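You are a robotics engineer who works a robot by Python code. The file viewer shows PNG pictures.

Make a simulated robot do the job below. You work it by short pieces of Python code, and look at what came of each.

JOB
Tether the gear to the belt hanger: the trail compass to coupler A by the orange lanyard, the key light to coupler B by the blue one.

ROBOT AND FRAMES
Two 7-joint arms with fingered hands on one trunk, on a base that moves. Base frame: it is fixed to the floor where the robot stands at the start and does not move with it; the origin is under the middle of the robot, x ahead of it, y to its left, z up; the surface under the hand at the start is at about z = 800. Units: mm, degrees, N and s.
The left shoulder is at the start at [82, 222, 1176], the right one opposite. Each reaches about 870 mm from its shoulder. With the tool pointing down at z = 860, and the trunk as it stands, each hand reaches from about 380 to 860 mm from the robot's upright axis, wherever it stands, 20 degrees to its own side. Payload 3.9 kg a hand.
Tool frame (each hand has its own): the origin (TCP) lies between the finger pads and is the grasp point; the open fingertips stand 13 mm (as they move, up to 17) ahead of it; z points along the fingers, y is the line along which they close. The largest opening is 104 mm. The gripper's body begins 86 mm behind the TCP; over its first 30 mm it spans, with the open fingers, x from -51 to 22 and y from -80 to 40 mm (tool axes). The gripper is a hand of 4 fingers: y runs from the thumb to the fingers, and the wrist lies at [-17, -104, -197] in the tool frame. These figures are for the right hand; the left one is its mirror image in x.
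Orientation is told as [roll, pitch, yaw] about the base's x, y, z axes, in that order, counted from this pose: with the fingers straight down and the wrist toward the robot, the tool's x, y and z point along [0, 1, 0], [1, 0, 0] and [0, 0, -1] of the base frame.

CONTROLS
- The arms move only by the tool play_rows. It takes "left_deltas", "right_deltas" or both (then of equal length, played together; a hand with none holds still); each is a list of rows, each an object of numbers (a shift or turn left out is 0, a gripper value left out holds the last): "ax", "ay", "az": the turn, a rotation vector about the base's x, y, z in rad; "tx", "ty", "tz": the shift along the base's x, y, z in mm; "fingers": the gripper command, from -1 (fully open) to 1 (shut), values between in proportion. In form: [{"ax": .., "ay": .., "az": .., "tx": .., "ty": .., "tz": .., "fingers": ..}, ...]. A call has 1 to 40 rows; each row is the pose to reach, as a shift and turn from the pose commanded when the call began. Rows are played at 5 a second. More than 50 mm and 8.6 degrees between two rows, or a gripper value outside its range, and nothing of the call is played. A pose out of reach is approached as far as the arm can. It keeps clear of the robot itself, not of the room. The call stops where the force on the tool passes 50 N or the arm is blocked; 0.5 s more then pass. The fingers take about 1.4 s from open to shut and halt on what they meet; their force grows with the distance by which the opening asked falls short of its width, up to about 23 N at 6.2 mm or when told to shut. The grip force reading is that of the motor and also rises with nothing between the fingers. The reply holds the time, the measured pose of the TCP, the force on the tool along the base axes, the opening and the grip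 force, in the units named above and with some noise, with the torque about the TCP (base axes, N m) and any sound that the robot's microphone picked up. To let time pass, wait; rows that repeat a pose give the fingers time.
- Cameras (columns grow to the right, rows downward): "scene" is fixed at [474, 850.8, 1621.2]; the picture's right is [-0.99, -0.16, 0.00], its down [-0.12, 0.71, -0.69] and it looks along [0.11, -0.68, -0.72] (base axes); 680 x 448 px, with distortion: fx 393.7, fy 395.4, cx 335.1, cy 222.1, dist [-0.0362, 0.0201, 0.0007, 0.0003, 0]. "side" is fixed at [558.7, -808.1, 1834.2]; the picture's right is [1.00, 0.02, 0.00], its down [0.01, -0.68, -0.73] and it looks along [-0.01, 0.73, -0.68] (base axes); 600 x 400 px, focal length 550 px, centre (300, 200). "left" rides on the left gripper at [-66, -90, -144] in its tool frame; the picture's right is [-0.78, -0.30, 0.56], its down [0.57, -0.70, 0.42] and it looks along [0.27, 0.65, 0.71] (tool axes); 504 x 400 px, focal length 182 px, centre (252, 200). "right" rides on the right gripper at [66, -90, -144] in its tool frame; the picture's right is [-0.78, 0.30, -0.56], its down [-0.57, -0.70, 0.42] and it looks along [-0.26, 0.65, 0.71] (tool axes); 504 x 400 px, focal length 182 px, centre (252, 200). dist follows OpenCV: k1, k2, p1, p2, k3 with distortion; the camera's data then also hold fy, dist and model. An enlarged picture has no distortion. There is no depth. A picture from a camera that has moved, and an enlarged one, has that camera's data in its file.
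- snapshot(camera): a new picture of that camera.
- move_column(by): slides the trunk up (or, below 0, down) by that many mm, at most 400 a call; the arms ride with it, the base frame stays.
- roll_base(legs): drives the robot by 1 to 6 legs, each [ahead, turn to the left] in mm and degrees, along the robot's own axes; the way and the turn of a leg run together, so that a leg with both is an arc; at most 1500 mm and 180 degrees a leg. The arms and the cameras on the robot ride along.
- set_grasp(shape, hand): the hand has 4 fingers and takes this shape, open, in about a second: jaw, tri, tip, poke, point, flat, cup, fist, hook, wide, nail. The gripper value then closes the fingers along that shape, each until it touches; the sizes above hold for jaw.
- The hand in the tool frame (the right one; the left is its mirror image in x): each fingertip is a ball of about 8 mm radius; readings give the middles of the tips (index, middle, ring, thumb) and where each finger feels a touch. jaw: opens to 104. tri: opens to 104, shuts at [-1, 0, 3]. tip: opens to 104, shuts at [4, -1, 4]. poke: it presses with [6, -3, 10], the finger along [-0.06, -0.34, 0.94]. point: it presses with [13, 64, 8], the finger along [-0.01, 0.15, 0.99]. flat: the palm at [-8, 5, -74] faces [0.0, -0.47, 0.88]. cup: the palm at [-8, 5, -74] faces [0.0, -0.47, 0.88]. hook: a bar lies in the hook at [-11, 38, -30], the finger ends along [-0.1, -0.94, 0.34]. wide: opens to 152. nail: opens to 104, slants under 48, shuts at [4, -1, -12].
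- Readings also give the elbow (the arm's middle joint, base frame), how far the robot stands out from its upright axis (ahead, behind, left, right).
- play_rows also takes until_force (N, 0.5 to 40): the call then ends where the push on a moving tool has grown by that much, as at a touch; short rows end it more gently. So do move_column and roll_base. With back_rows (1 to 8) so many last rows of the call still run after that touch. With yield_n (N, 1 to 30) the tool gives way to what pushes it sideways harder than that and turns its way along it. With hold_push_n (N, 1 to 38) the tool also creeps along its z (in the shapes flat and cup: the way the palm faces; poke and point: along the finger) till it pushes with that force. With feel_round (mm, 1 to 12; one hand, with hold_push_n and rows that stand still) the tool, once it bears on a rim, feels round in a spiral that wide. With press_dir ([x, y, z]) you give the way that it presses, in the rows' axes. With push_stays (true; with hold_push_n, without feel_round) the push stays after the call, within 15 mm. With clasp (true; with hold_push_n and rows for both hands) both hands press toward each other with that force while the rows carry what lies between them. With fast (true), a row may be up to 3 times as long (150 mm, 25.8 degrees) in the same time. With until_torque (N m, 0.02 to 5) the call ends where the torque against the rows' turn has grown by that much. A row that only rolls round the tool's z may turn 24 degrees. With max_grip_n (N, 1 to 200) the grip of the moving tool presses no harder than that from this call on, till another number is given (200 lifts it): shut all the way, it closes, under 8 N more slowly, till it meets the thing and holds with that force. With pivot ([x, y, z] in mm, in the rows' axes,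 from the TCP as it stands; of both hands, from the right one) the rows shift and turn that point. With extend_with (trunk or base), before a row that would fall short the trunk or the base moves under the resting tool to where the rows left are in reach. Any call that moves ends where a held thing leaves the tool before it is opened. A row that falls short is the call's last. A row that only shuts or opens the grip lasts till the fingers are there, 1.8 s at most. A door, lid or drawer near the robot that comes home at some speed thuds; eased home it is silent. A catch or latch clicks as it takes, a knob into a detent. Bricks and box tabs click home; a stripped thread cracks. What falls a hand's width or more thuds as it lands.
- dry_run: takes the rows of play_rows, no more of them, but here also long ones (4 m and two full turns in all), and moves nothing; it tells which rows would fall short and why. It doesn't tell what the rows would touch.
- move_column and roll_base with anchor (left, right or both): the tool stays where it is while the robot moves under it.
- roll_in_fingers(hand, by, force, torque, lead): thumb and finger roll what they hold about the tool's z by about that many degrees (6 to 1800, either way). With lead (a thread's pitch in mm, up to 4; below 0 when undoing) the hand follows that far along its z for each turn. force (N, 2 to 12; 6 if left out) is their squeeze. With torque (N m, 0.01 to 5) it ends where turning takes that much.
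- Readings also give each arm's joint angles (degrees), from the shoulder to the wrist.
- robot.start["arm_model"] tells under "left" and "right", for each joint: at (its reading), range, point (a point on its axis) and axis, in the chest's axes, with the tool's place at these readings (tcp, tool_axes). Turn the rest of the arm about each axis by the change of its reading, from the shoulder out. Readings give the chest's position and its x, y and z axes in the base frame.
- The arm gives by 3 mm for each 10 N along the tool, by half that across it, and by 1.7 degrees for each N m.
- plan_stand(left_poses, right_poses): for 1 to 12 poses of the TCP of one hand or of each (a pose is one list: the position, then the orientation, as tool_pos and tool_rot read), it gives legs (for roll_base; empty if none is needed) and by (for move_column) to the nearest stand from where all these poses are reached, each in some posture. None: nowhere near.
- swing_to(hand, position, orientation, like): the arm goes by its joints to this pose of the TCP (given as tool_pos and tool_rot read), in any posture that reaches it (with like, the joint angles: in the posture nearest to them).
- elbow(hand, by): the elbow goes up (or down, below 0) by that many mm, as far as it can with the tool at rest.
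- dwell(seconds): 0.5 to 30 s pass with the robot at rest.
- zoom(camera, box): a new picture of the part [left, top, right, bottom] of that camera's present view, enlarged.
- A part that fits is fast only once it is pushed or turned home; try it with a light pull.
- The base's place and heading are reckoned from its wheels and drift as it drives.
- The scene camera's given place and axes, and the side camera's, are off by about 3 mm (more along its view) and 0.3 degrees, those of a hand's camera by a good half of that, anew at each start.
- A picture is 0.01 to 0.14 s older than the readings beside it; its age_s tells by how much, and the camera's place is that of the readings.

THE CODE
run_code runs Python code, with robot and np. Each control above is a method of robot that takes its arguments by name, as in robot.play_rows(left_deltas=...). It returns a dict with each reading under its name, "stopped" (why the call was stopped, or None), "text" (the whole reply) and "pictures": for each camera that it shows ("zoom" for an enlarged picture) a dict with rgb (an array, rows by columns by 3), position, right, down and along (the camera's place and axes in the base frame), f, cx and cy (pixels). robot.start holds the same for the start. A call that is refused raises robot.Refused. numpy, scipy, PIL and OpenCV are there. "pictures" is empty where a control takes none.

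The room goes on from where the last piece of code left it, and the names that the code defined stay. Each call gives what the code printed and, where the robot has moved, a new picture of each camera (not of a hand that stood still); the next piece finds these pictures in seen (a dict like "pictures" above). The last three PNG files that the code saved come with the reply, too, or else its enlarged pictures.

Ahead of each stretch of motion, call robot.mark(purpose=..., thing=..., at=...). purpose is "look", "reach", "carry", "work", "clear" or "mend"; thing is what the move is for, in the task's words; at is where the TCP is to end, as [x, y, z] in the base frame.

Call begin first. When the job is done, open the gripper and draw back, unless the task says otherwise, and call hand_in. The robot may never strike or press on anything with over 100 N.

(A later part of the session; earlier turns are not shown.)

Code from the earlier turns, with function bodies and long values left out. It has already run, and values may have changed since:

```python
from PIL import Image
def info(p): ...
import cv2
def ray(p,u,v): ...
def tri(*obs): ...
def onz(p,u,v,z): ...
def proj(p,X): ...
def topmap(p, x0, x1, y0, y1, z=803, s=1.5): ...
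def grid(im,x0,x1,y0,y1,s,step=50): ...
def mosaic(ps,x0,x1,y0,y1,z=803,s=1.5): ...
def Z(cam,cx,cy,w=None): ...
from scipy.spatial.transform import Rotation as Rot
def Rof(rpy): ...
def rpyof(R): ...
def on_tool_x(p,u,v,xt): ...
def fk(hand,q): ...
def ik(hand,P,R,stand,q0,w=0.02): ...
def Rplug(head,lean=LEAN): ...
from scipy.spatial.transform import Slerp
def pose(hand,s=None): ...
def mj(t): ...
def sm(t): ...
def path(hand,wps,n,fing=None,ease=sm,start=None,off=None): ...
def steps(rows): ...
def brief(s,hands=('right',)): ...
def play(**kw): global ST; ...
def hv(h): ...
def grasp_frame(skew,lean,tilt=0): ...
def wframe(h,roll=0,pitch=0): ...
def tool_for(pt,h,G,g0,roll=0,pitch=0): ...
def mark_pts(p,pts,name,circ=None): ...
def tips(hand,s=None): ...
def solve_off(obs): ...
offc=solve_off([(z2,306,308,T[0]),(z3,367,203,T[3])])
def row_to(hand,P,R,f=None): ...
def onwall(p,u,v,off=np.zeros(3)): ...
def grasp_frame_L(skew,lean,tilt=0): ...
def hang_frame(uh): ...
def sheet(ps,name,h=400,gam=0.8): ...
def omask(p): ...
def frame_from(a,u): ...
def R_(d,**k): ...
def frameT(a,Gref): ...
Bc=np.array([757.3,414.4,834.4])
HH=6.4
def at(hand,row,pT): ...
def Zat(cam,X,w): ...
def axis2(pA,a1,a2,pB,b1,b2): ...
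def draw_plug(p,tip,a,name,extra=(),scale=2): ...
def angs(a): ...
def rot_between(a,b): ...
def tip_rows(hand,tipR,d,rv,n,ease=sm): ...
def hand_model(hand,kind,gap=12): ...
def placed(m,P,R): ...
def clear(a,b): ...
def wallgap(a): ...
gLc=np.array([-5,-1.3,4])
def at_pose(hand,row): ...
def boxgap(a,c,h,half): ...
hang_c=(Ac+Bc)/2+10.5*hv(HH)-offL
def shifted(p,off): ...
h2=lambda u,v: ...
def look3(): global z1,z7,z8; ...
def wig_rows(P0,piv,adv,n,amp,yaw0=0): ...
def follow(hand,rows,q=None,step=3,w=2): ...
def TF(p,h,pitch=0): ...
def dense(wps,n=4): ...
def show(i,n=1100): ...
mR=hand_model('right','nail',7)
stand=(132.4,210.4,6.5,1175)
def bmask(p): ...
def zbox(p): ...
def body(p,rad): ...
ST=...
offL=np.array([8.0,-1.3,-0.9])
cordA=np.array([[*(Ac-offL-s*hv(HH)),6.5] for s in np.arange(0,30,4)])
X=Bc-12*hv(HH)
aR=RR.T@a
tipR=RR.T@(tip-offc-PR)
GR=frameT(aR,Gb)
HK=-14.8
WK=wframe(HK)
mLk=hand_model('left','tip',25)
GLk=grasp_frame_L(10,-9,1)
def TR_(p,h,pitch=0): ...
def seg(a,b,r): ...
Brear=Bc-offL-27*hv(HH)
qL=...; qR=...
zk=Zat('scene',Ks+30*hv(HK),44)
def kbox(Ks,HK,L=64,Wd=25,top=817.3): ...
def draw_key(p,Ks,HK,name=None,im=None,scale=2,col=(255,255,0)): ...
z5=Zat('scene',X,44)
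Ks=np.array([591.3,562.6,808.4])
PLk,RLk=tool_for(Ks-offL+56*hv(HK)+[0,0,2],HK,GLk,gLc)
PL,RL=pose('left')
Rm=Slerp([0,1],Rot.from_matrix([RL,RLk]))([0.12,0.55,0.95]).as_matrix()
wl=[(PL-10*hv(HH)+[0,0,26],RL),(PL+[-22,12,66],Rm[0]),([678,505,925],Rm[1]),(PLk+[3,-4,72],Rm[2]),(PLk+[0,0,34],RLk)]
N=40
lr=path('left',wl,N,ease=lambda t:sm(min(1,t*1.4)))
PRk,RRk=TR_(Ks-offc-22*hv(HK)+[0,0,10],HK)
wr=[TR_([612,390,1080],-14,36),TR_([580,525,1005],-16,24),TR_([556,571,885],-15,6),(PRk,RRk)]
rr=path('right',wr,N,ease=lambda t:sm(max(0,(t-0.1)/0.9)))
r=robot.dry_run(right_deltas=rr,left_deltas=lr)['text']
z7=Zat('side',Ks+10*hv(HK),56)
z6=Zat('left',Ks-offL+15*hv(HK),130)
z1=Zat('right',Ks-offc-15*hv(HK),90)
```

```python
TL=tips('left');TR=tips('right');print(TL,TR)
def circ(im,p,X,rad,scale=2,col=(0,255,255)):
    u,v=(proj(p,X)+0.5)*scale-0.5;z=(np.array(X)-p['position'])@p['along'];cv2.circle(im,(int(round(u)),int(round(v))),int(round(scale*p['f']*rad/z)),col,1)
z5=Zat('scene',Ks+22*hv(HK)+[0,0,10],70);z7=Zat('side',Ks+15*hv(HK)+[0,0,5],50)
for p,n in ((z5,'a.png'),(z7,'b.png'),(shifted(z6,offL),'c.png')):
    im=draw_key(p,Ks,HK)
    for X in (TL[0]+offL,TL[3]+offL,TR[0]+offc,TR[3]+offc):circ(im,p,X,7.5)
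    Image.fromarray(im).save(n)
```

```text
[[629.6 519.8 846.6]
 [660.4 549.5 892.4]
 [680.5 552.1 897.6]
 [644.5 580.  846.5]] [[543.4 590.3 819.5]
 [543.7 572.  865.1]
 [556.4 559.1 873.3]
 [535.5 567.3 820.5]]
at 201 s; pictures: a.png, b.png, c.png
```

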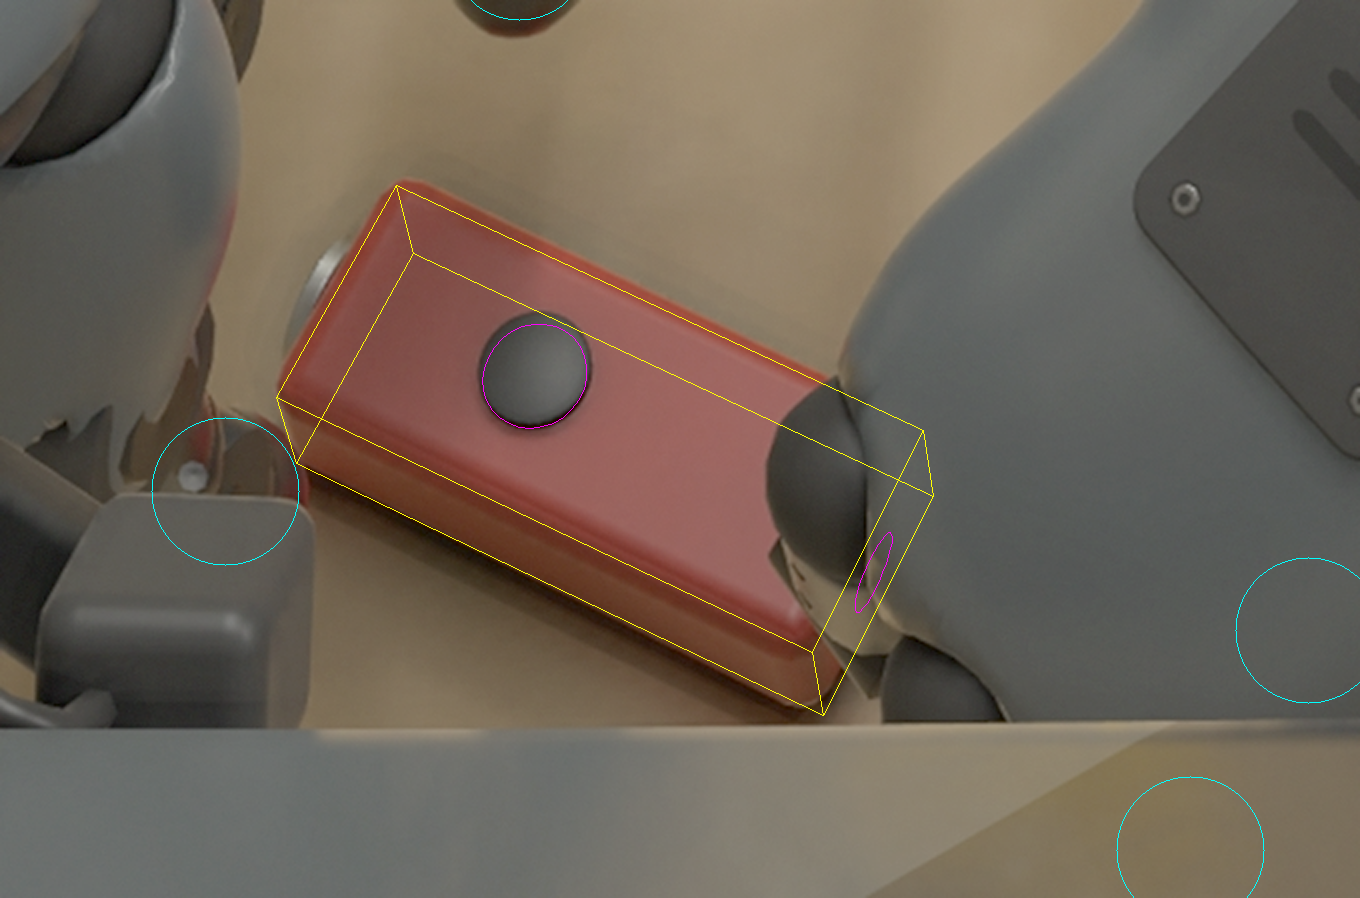

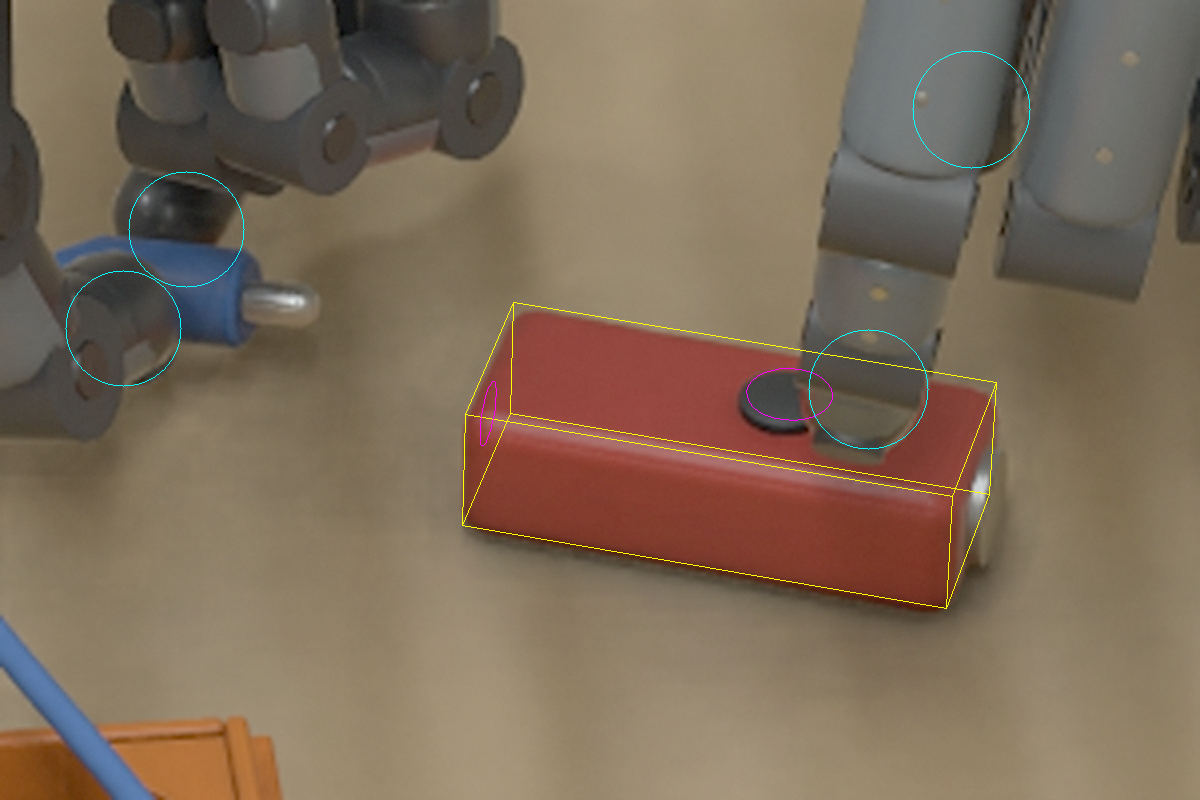

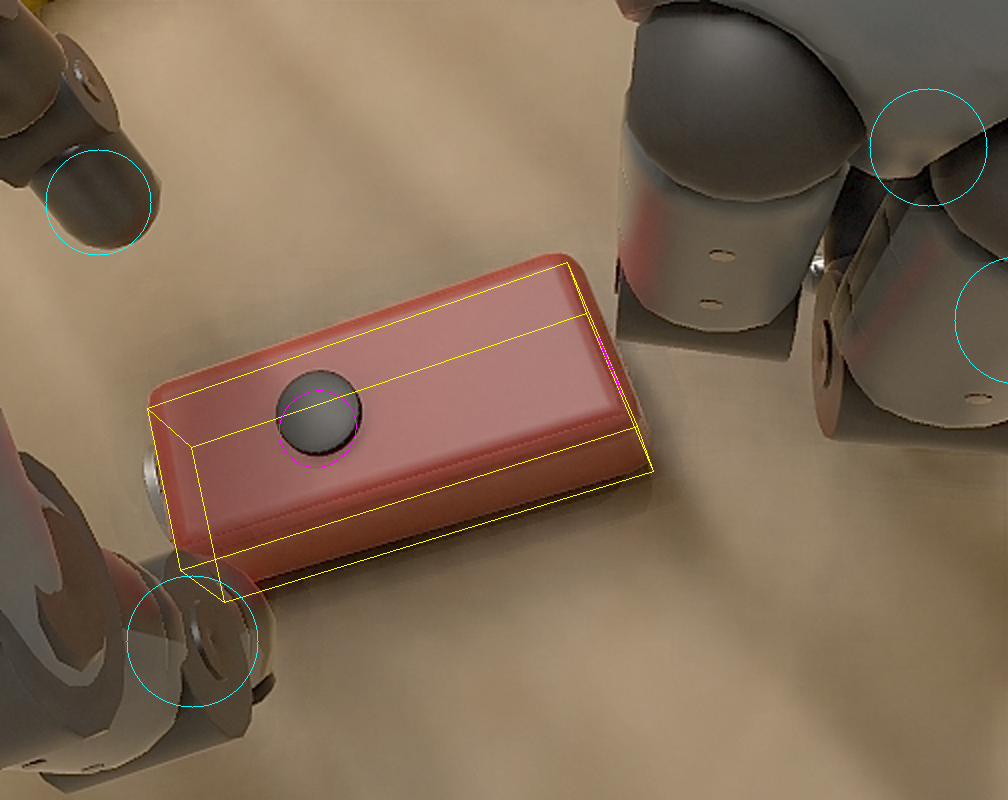

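```python
Ks=np.array([591.1,561.9,808.3]);offLk=np.array([7.5,-0.1,-2.2])
PR,RR=pose('right');tipP=PR+RR@tipR+offc;print(tipP)
z6=Zat('left',tipP-offLk,40);z7=Zat('side',tipP-10*hv(HK),24);z1=Z('right',255,240,64);z6w=Zat('left',Ks-offLk+15*hv(HK),110)
g=lambda p,s=2:cv2.resize((255*(p['rgb']/255.)**0.6).astype(np.uint8),None,fx=s,fy=s,interpolation=cv2.INTER_CUBIC)
Image.fromarray(g(z6)).save('a.png');Image.fromarray(g(z7)).save('b.png');draw_key(shifted(z6w,offLk),Ks,HK,'c.png');
```

```text
[570.  568.7 817.2]
at 201 s; pictures: a.png, b.png, c.png
```

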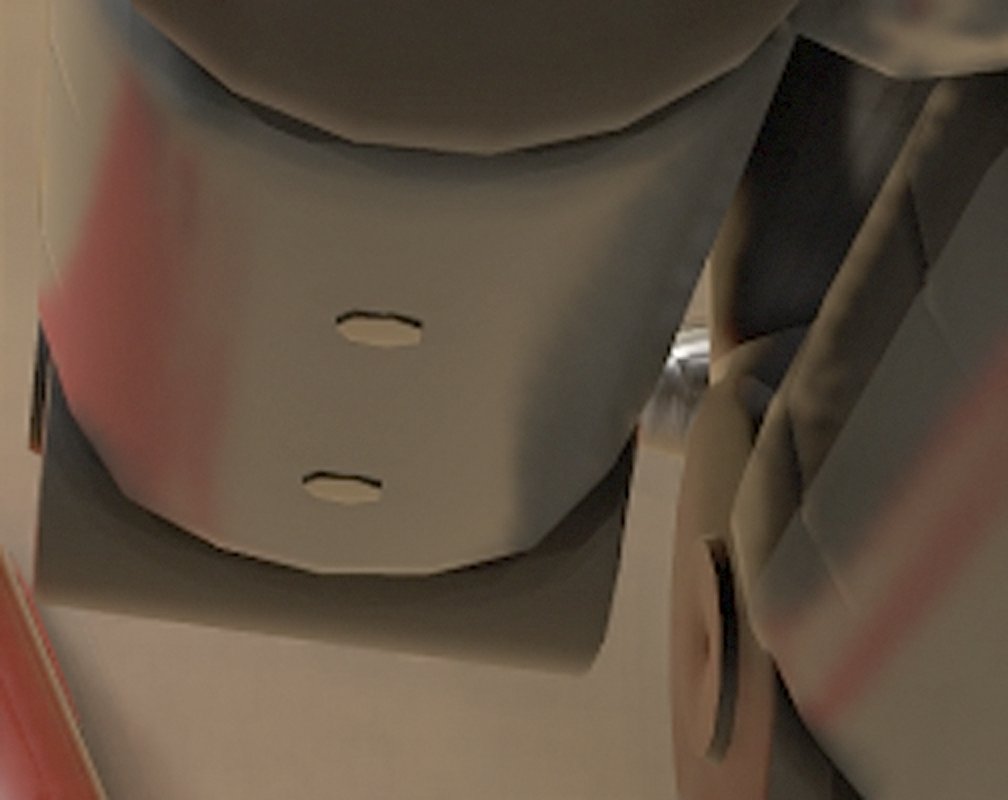

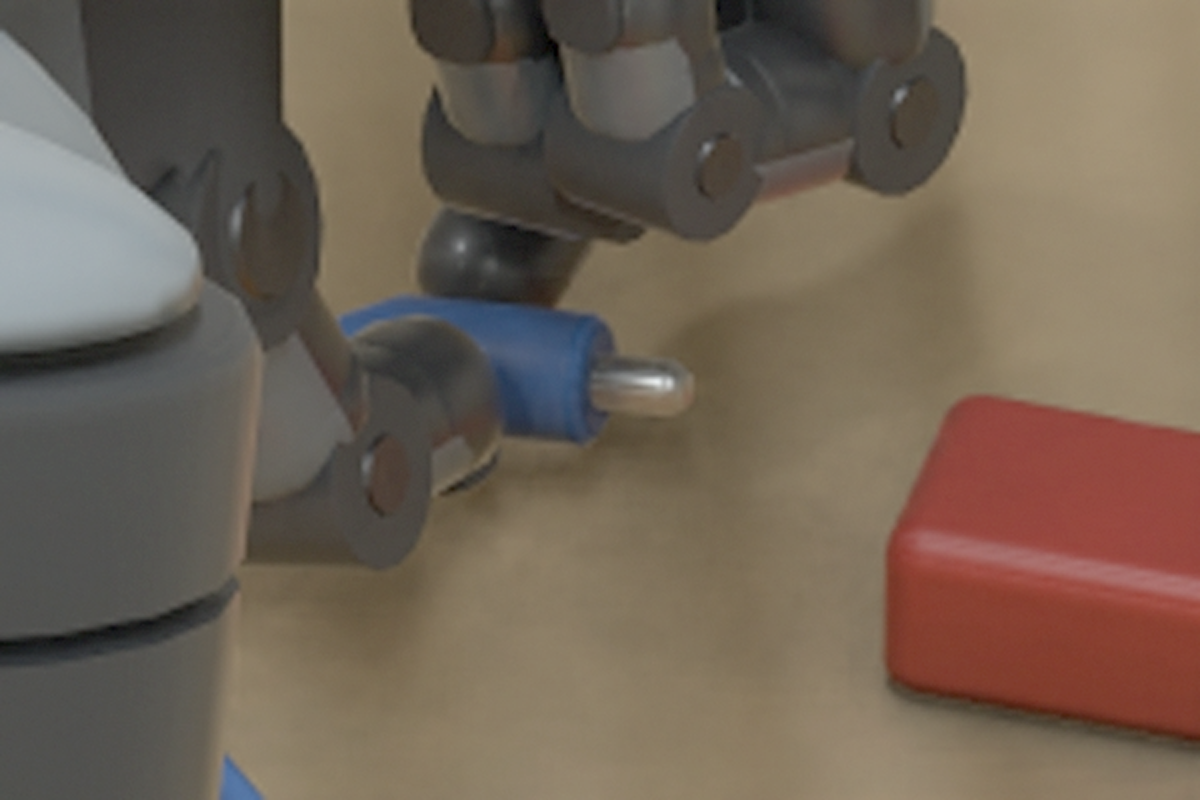

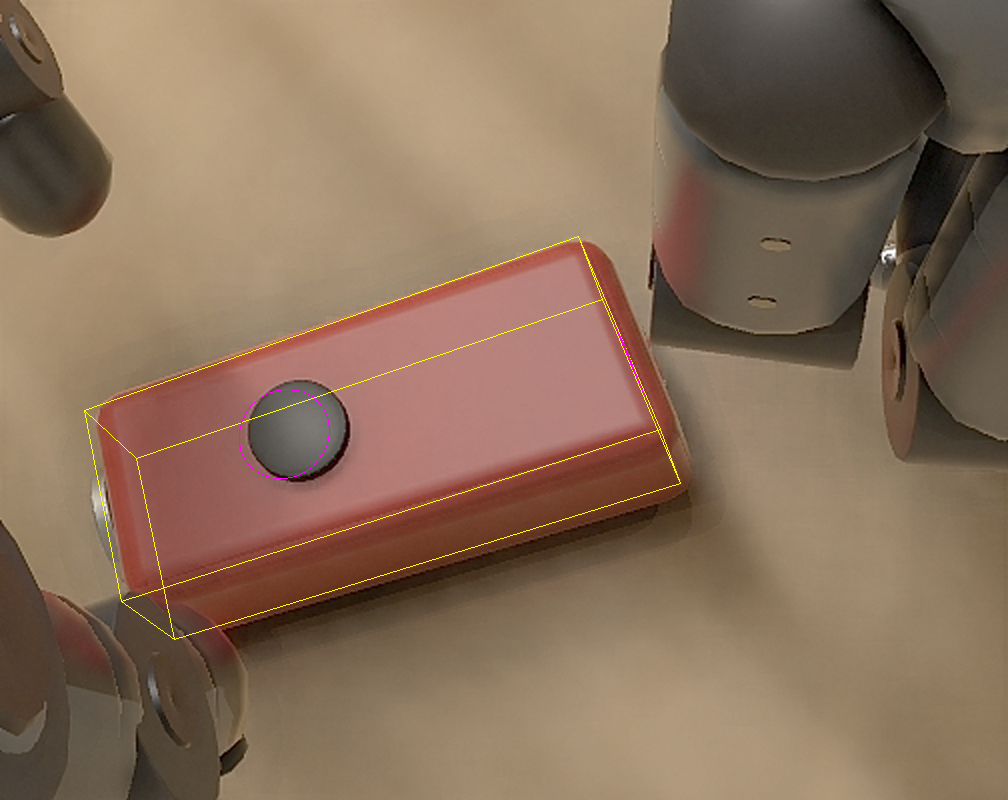

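```python
btn,e=tri((z5,*h2(535,370)),(Zs:=z7,0,0)) if False else (None,None)
btn=onz(z5,*h2(535,370),819.0);print('button',btn)
o,d=ray(z6w,*h2(298,429));Y=btn-offLk;miss=Y-(o+d*((Y-o)@d));offLc=offLk+miss;print(offLc)
z6c=shifted(z6,offLc)
def hit_plane(pA,uv,pB,b1,b2):
    o,d=ray(pA,*uv);ob,d1=ray(pB,*b1);n=np.cross(d1,ray(pB,*b2)[1]);return o+d*((ob-o)@n)/(d@n)
Xp=hit_plane(z6c,h2(680,390),z7,h2(590,383),h2(695,388));print('pin point',Xp)
z1c=shifted(z1,offc)
Image.fromarray(g(z1)).save('a.png')
o,d=ray(z7,*h2(695,388));tip=o+d*((Xp[2]-o[2])/d[2]);print('tip',tip,'pred',tipP,WK.T@(tip-Ks))
```

```text
button [629.8 551.7 819. ]
[ 9.6 -0.4 -1.9]
pin point [567.2 572.1 818.5]
tip [569.6 571.9 818.5] pred [570.  568.7 817.2] [-23.3   4.2  10.2]
at 201 s; pictures: a.png
```

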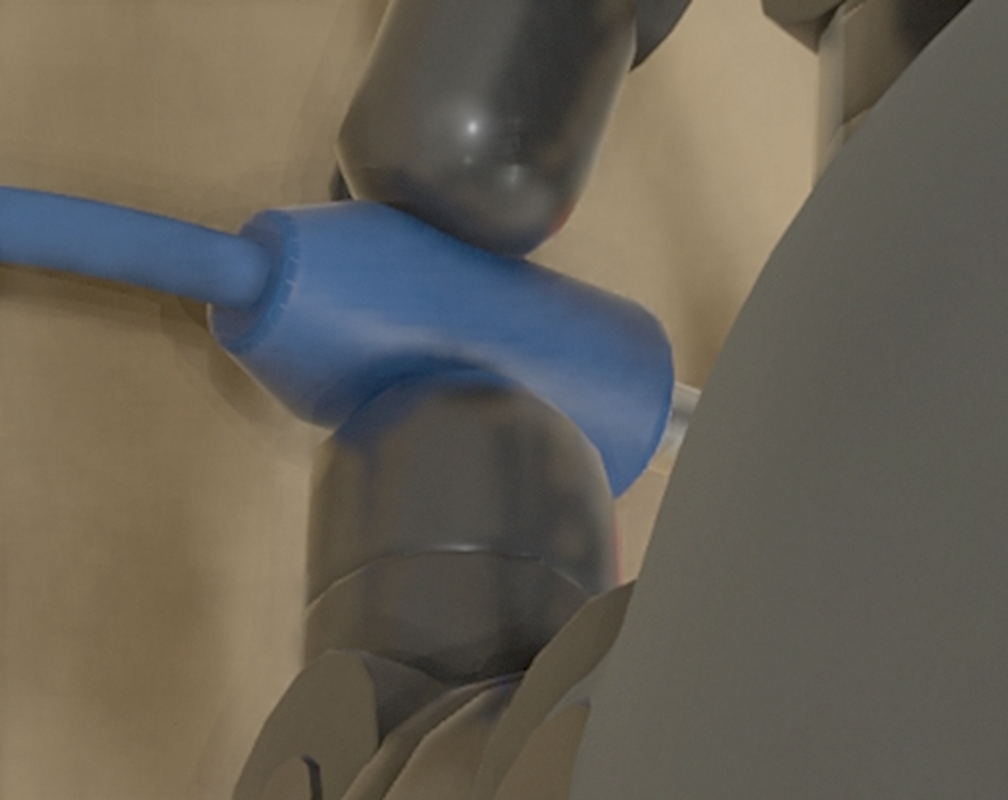

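```python
a=axis2(z7,h2(400,366),h2(695,392),z1c,(128,139),(345,217));a*=np.sign(a[0]);print('plug',angs(a))
PR,RR=pose('right');offRk=offc+(tip-tipP);print(offRk)
TR=tips('right');print('ball mid - plug axis height',((TR[0]+TR[3])/2+offRk)[2]-tip[2])
d=Ks-5*hv(HK)-tip
rv=rot_between(a,hv(HK));print(np.degrees(rv))
n=10
rr=tip_rows('right',tip-offRk,d,rv,n)
TL=tips('left');midL=(TL[0]+TL[3])/2
tg=Ks+56*hv(HK)+[0,0,2.8]-(offLk+offLc)/2;print(tg,tg-midL)
lr=tip_rows('left',midL,tg-midL,np.radians([0,0,3.2]),n)
for k,q in enumerate(lr):q['fingers']=float(np.interp(k,[0,4,9],[0.12,0.15,0.3]))
print(steps(lr),steps(rr),robot.dry_run(right_deltas=rr,left_deltas=lr)['text'])
```

```text
plug [-20.1   9.2]
[8.2 1.  0.3]
ball mid - plug axis height 1.8873642496732828
[2.4 8.9 5.2]
[636.7 547.8 813.2] [ -0.3  -2.1 -33.4]
(np.float64(5.2), np.float64(0.5)) (np.float64(3.0), np.float64(1.6)) every row is in reach
left fingertips at the last pose, as now bent (base frame): [[632.0, 517.0, 813.0], [660.0, 549.0, 860.0], [680.0, 552.0, 865.0], [644.0, 578.0, 813.0]]
right fingertips at the last pose, as now bent (base frame): [[558.0, 580.0, 815.0], [568.0, 560.0, 858.0], [582.0, 548.0, 864.0], [553.0, 556.0, 815.0]]
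at 201 s; pictures: scene, side
```

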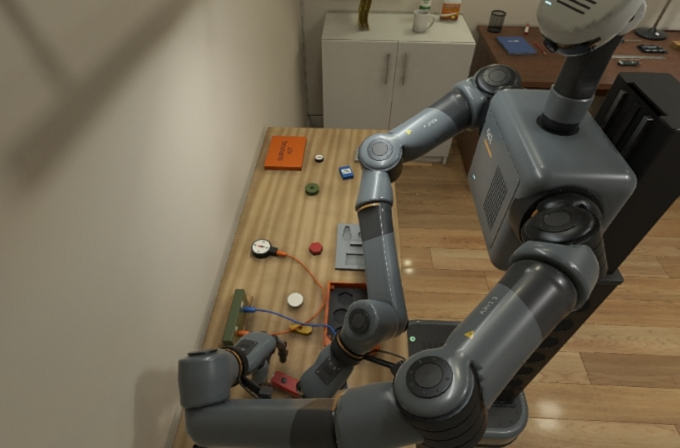

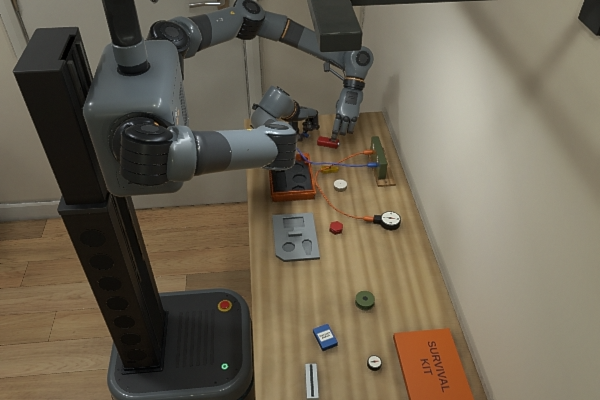

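```python
from scipy.optimize import least_squares
from scipy.spatial import ConvexHull
def edge_pts(p,dil=7):
    im=p['rgb'].astype(float);s=(im[...,2]-im[...,0])/(im.sum(2)+20)
    s=cv2.GaussianBlur(s,(0,0),1.2)
    lum=cv2.GaussianBlur(im.sum(2),(0,0),1.2)
    tb=(s<-0.075)&(lum>150)  # table
    bl=s>0.12
    d_=cv2.GaussianBlur(im[...,2]-im[...,0],(0,0),1.2)
    k=np.ones((dil*2+1,dil*2+1),np.uint8)
    near=cv2.dilate(tb.astype(np.uint8),k)>0
    thr=0.5*(np.median(d_[tb&(cv2.dilate(bl.astype(np.uint8),k)>0)])+np.median(d_[bl&near]))
    big=cv2.resize(d_,None,fx=4,fy=4,interpolation=cv2.INTER_CUBIC)
    cs,_=cv2.findContours((big>thr).astype(np.uint8),cv2.RETR_LIST,cv2.CHAIN_APPROX_NONE)
    pts=np.vstack([c[:,0] for c in cs if len(c)>100]).astype(float);pts=(pts+0.5)/4-0.5
    i=np.clip(np.round(pts).astype(int),0,[im.shape[1]-1,im.shape[0]-1])
    ok=near[i[:,1],i[:,0]]&(cv2.dilate(bl.astype(np.uint8),k)>0)[i[:,1],i[:,0]]
    return pts[ok][::4]
def projs(p,X):
    d=X-np.array(p['position']);z=d@np.array(p['along']);return np.c_[p['cx']+p['f']*(d@np.array(p['right']))/z,p['cy']+p['f']*(d@np.array(p['down']))/z]
BP=[(9.5,5.6),(9.8,6.15),(10.5,6.5),(29.3,6.5),(35.6,4.2),(36,3.6)]
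def hull(p,tip,a,prof=BP):
    u=np.cross(a,[0,0,1.]);u/=np.linalg.norm(u);w=np.cross(a,u);h=np.linspace(0,2*np.pi,72,endpoint=False)
    X=np.vstack([tip-a*t+r*(np.cos(h)[:,None]*u+np.sin(h)[:,None]*w) for t,r in prof]);q=projs(p,X);return ConvexHull(q),q
def sd(p,tip,a,pts,prof=BP):
    H,_=hull(p,tip,a,prof);z=(tip-np.array(p['position']))@np.array(p['along']);return (pts@H.equations[:,:2].T+H.equations[:,2]).max(1)*z/p['f']
def av(h,p): return wframe(h,0,p)[:,0]
z7=Zat('side',tip-15*hv(HK),30);z1=Z('right',255,240,64)
e7=edge_pts(z7);e1=edge_pts(z1)
im7=g(z7);im1=g(z1)
for im,e in ((im7,e7),(im1,e1)):
    for u,v in e: im[int(round(2*v+0.5)),int(round(2*u+0.5))]=(255,0,0)
Image.fromarray(im7).save('a.png');Image.fromarray(im1).save('b.png')
```

```text
at 201 s; pictures: a.png, b.png
```

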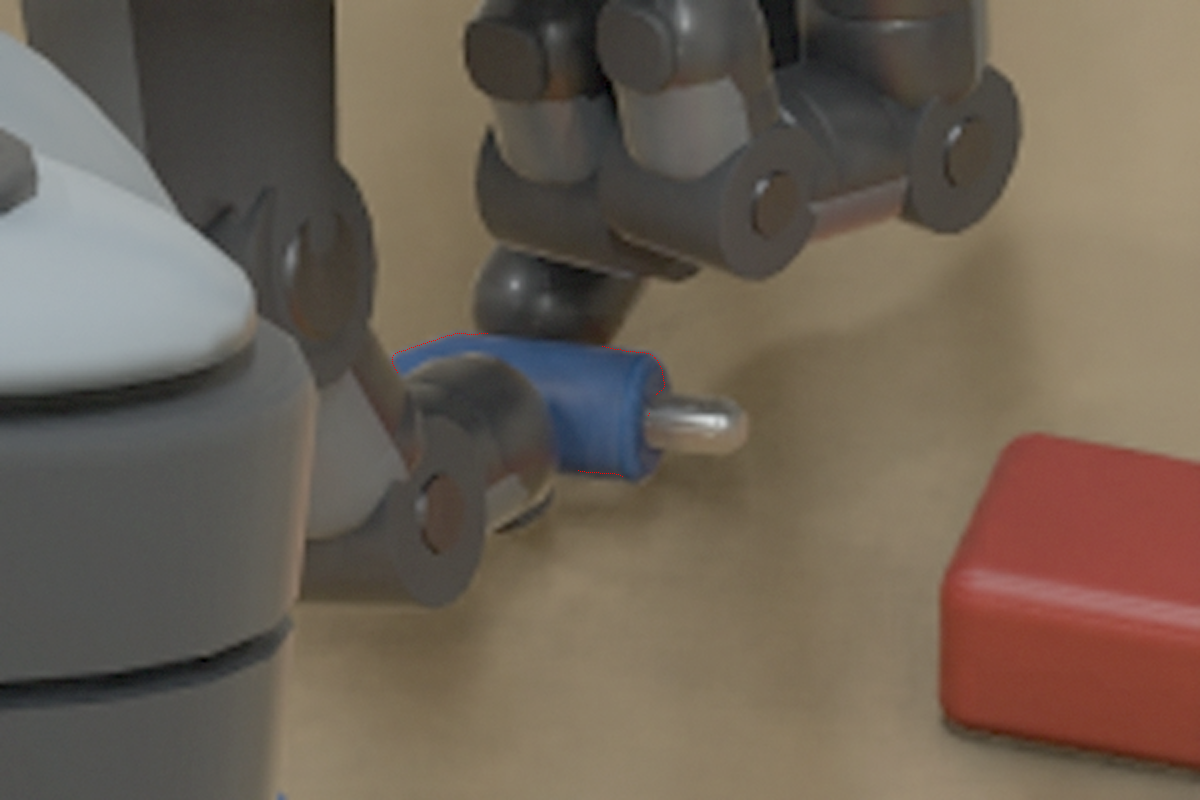

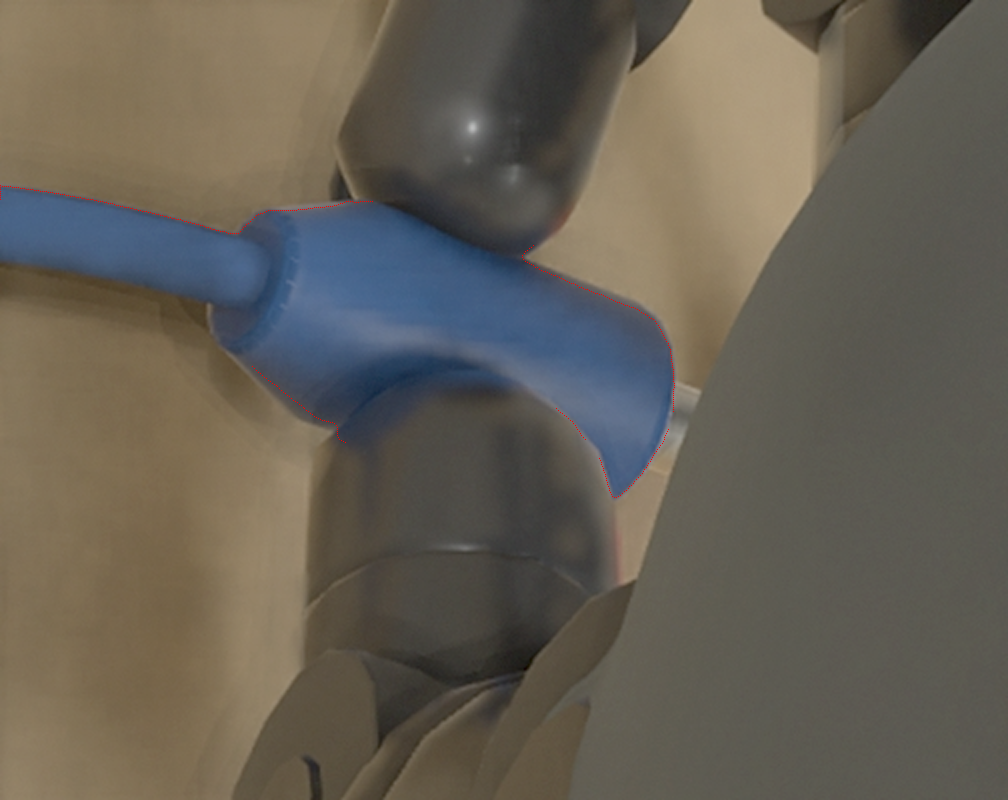

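```python
H2=lambda L:np.array([h2(*x) for x in L])
s7=H2([(465,335),(500,337),(550,342),(600,347),(645,352),(660,368),(667,390),(565,472),(600,475),(630,479),(650,472),(400,354),(430,343)])
p7=H2([(680,396),(720,398),(680,452),(720,455),(748,427)])
s1=H2([(270,211),(310,208),(350,203),(540,263),(580,281),(630,300),(655,316),(671,350),(674,385),(660,445),(635,478),(240,358),(270,388),(300,415),(330,428),(210,325),(245,225)])
PP=[(0,0.7),(0.6,1.7),(1.5,2.35),(2.6,2.6),(9.5,2.6)]
def res(x,w7=1,w1=1):
    t=x[:3];a=av(x[3],x[4]);z1c=shifted(z1,offRk+x[5:8])
    o,d=ray(z6c,*h2(680,390));n=np.cross(d,a);n/=np.linalg.norm(n)
    return np.r_[w7*sd(z7,t,a,s7),w7*sd(z7,t,a,p7,PP),w1*sd(z1c,t,a,s1),(t-o)@n,0.03*x[5:8]]
for w7,w1 in ((1,1),(0.05,1),(1,0.05)):
    s=least_squares(res,np.r_[tip,-16,5,0,0,0],args=(w7,w1),diff_step=None,x_scale=1);print(s.x.round(1),np.abs(s.fun).max().round(2),np.sqrt(np.mean(s.fun**2)).round(3))
    if w7==w1: fit=s.x.copy()
def draw_h(p,t,a,im=None):
    im=g(p) if im is None else im
    for prof in (BP,PP):
        H,q=hull(p,t,a,prof);cv2.polylines(im,[np.round((q[H.vertices]+0.5)*2-0.5).astype(np.int32)],True,(0,255,255),1)
    return im
Image.fromarray(draw_h(z7,fit[:3],av(*fit[3:5]))).save('a.png');Image.fromarray(draw_h(shifted(z1,offRk+fit[5:8]),fit[:3],av(*fit[3:5]))).save('b.png')
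```

```text
[568.9 571.5 818.6 -19.1   7.8   0.2   0.7  -3.4] 0.62 0.231
[568.8 571.5 818.9 -20.1   9.3  -0.3   1.   -3.1] 0.25 0.076
[569.2 571.5 818.7 -15.1   5.4  -0.7  -1.   -1.8] 0.63 0.204
at 201 s; pictures: a.png, b.png
```

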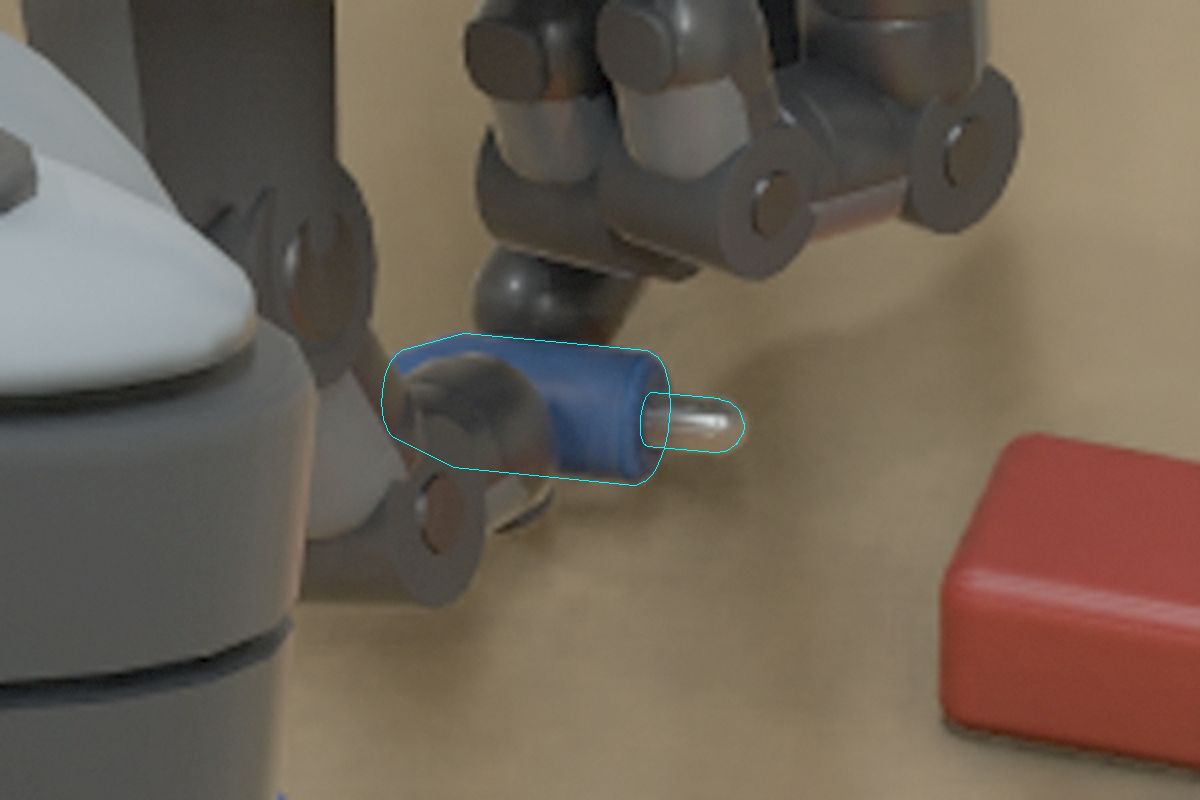

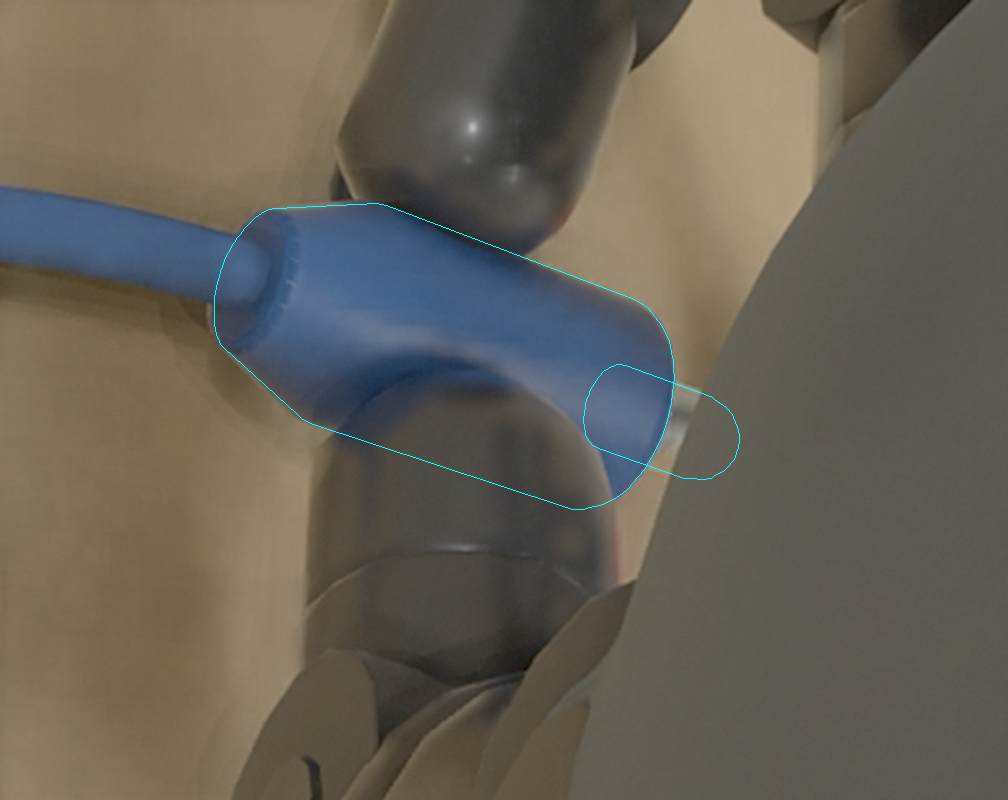

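```python
tip=np.array([569.1,571.5,818.6]);a=av(-18.5,7.3)
PR,RR=pose('right');offRk=np.array([8.0,0.6,-0.4])
aR=RR.T@a;tipR=RR.T@(tip-offRk-PR);print(aR.round(3),tipR)
d=Ks-5*hv(HK)-tip
rv=rot_between(a,hv(HK));print(np.degrees(rv))
n=10
rr=tip_rows('right',tip-offRk,d,rv,n)
lr=tip_rows('left',midL,tg-midL,np.radians([0,0,3.2]),n)
for k,q in enumerate(lr):q['fingers']=float(np.interp(k,[0,4,9],[0.12,0.15,0.3]))
Pr,Rr=at_pose('right',rr[-1]);Pl,Rl=at_pose('left',lr[-1])
for adv in (0,9,14.5):
    A_=placed(mR,Pr+adv*hv(HK),Rr)
    print(adv,clear(A_,placed(mLk,Pl,Rl)),'key',boxgap(A_[14*3:],Ks-offRk+32*hv(HK),HK,np.array([32,13,10.7])))
robot.mark(purpose='reach',thing='key light',at=[float(v) for v in Pl])
play(left_deltas=lr,right_deltas=rr,until_force=4);brief(ST,('left','right'))
TL=tips('left');TR=tips('right');print(TL,TR)
def lookK(tipm=None,am=None):
    global z5,z7,z6,z1
    z5=Zat('scene',Ks+28*hv(HK)+[0,0,6],60);z7=Zat('side',Ks+12*hv(HK)+[0,0,3],44);z6=Zat('left',Ks-offLc+18*hv(HK),130);z1=Z('right',255,240,64)
    TL=tips('left')
    for p,nm in ((z5,'a.png'),(z7,'b.png'),(shifted(z6,offLc),'c.png')):
        im=draw_key(p,Ks,HK)
        if tipm is not None: draw_h(p,tipm,am,im)
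        Image.fromarray(im).save(nm)
lookK(Ks-5*hv(HK),hv(HK))
```

```text
[-1.   0.3  0.1] [-17.2   2.1  -6.7]
[1.9 7.1 3.7]
0 (np.float64(15.0), array([607., 578., 884.]), array([650., 585., 887.])) key 2.5
9 (np.float64(7.1), array([615., 575., 884.]), array([650., 585., 887.])) key -1.4
14.5 (np.float64(2.5), array([621., 574., 884.]), array([650., 585., 887.])) key -1.6
t 203.6 stopped: None
left pos [642.3, 547.9, 814.4] rot [-8.9, 0.4, -91.5] F [0.6, 1.0, 0.4] M [0.01, 0.0, 0.01] gap 36.4 grip 0.0
   tips [[-10.2, 25.2, 3.8], [11.3, -3.7, -44.6], [30.4, -6.8, -53.9], [0.3, -27.0, 3.2]] q [61.0, 61.8, -87.6, 58.1, -41.6, 74.9, 76.4] elbow [371.3, 664.8, 1138.6]
right pos [562.5, 570.1, 801.8] rot [-3.3, -2.7, 58.1] F [0.3, 0.2, -0.3] M [0.01, -0.04, 0.02] gap 6.2 grip 4.2
   tips [[8.0, 8.0, -11.3], [-10.9, -3.1, -55.3], [-29.9, -5.8, -60.4], [0.9, -15.3, -13.0]] q [77.4, -3.0, -96.9, 72.0, 37.4, -44.8, 65.2] elbow [490.1, 133.7, 1097.8]
  > right_touch: [[4.8, 2.8, -8.8], -, -, [3.3, -9.6, -10.8]]
  > left joints allow a turn about the tool's z of: [260.0, -60.0]
  > right joints allow a turn about the tool's z of: [30.0, -30.0]
[[631.  523.  812. ]
 [660.4 550.8 856.7]
 [680.8 553.4 863. ]
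 [642.8 574.9 811.4]] [[559.1 581.  813. ]
 [566.  561.2 857.4]
 [580.3 548.8 863.5]
 [552.7 557.5 814. ]]
at 204 s; pictures: scene, right, left, side, a.png, b.png, c.png
```

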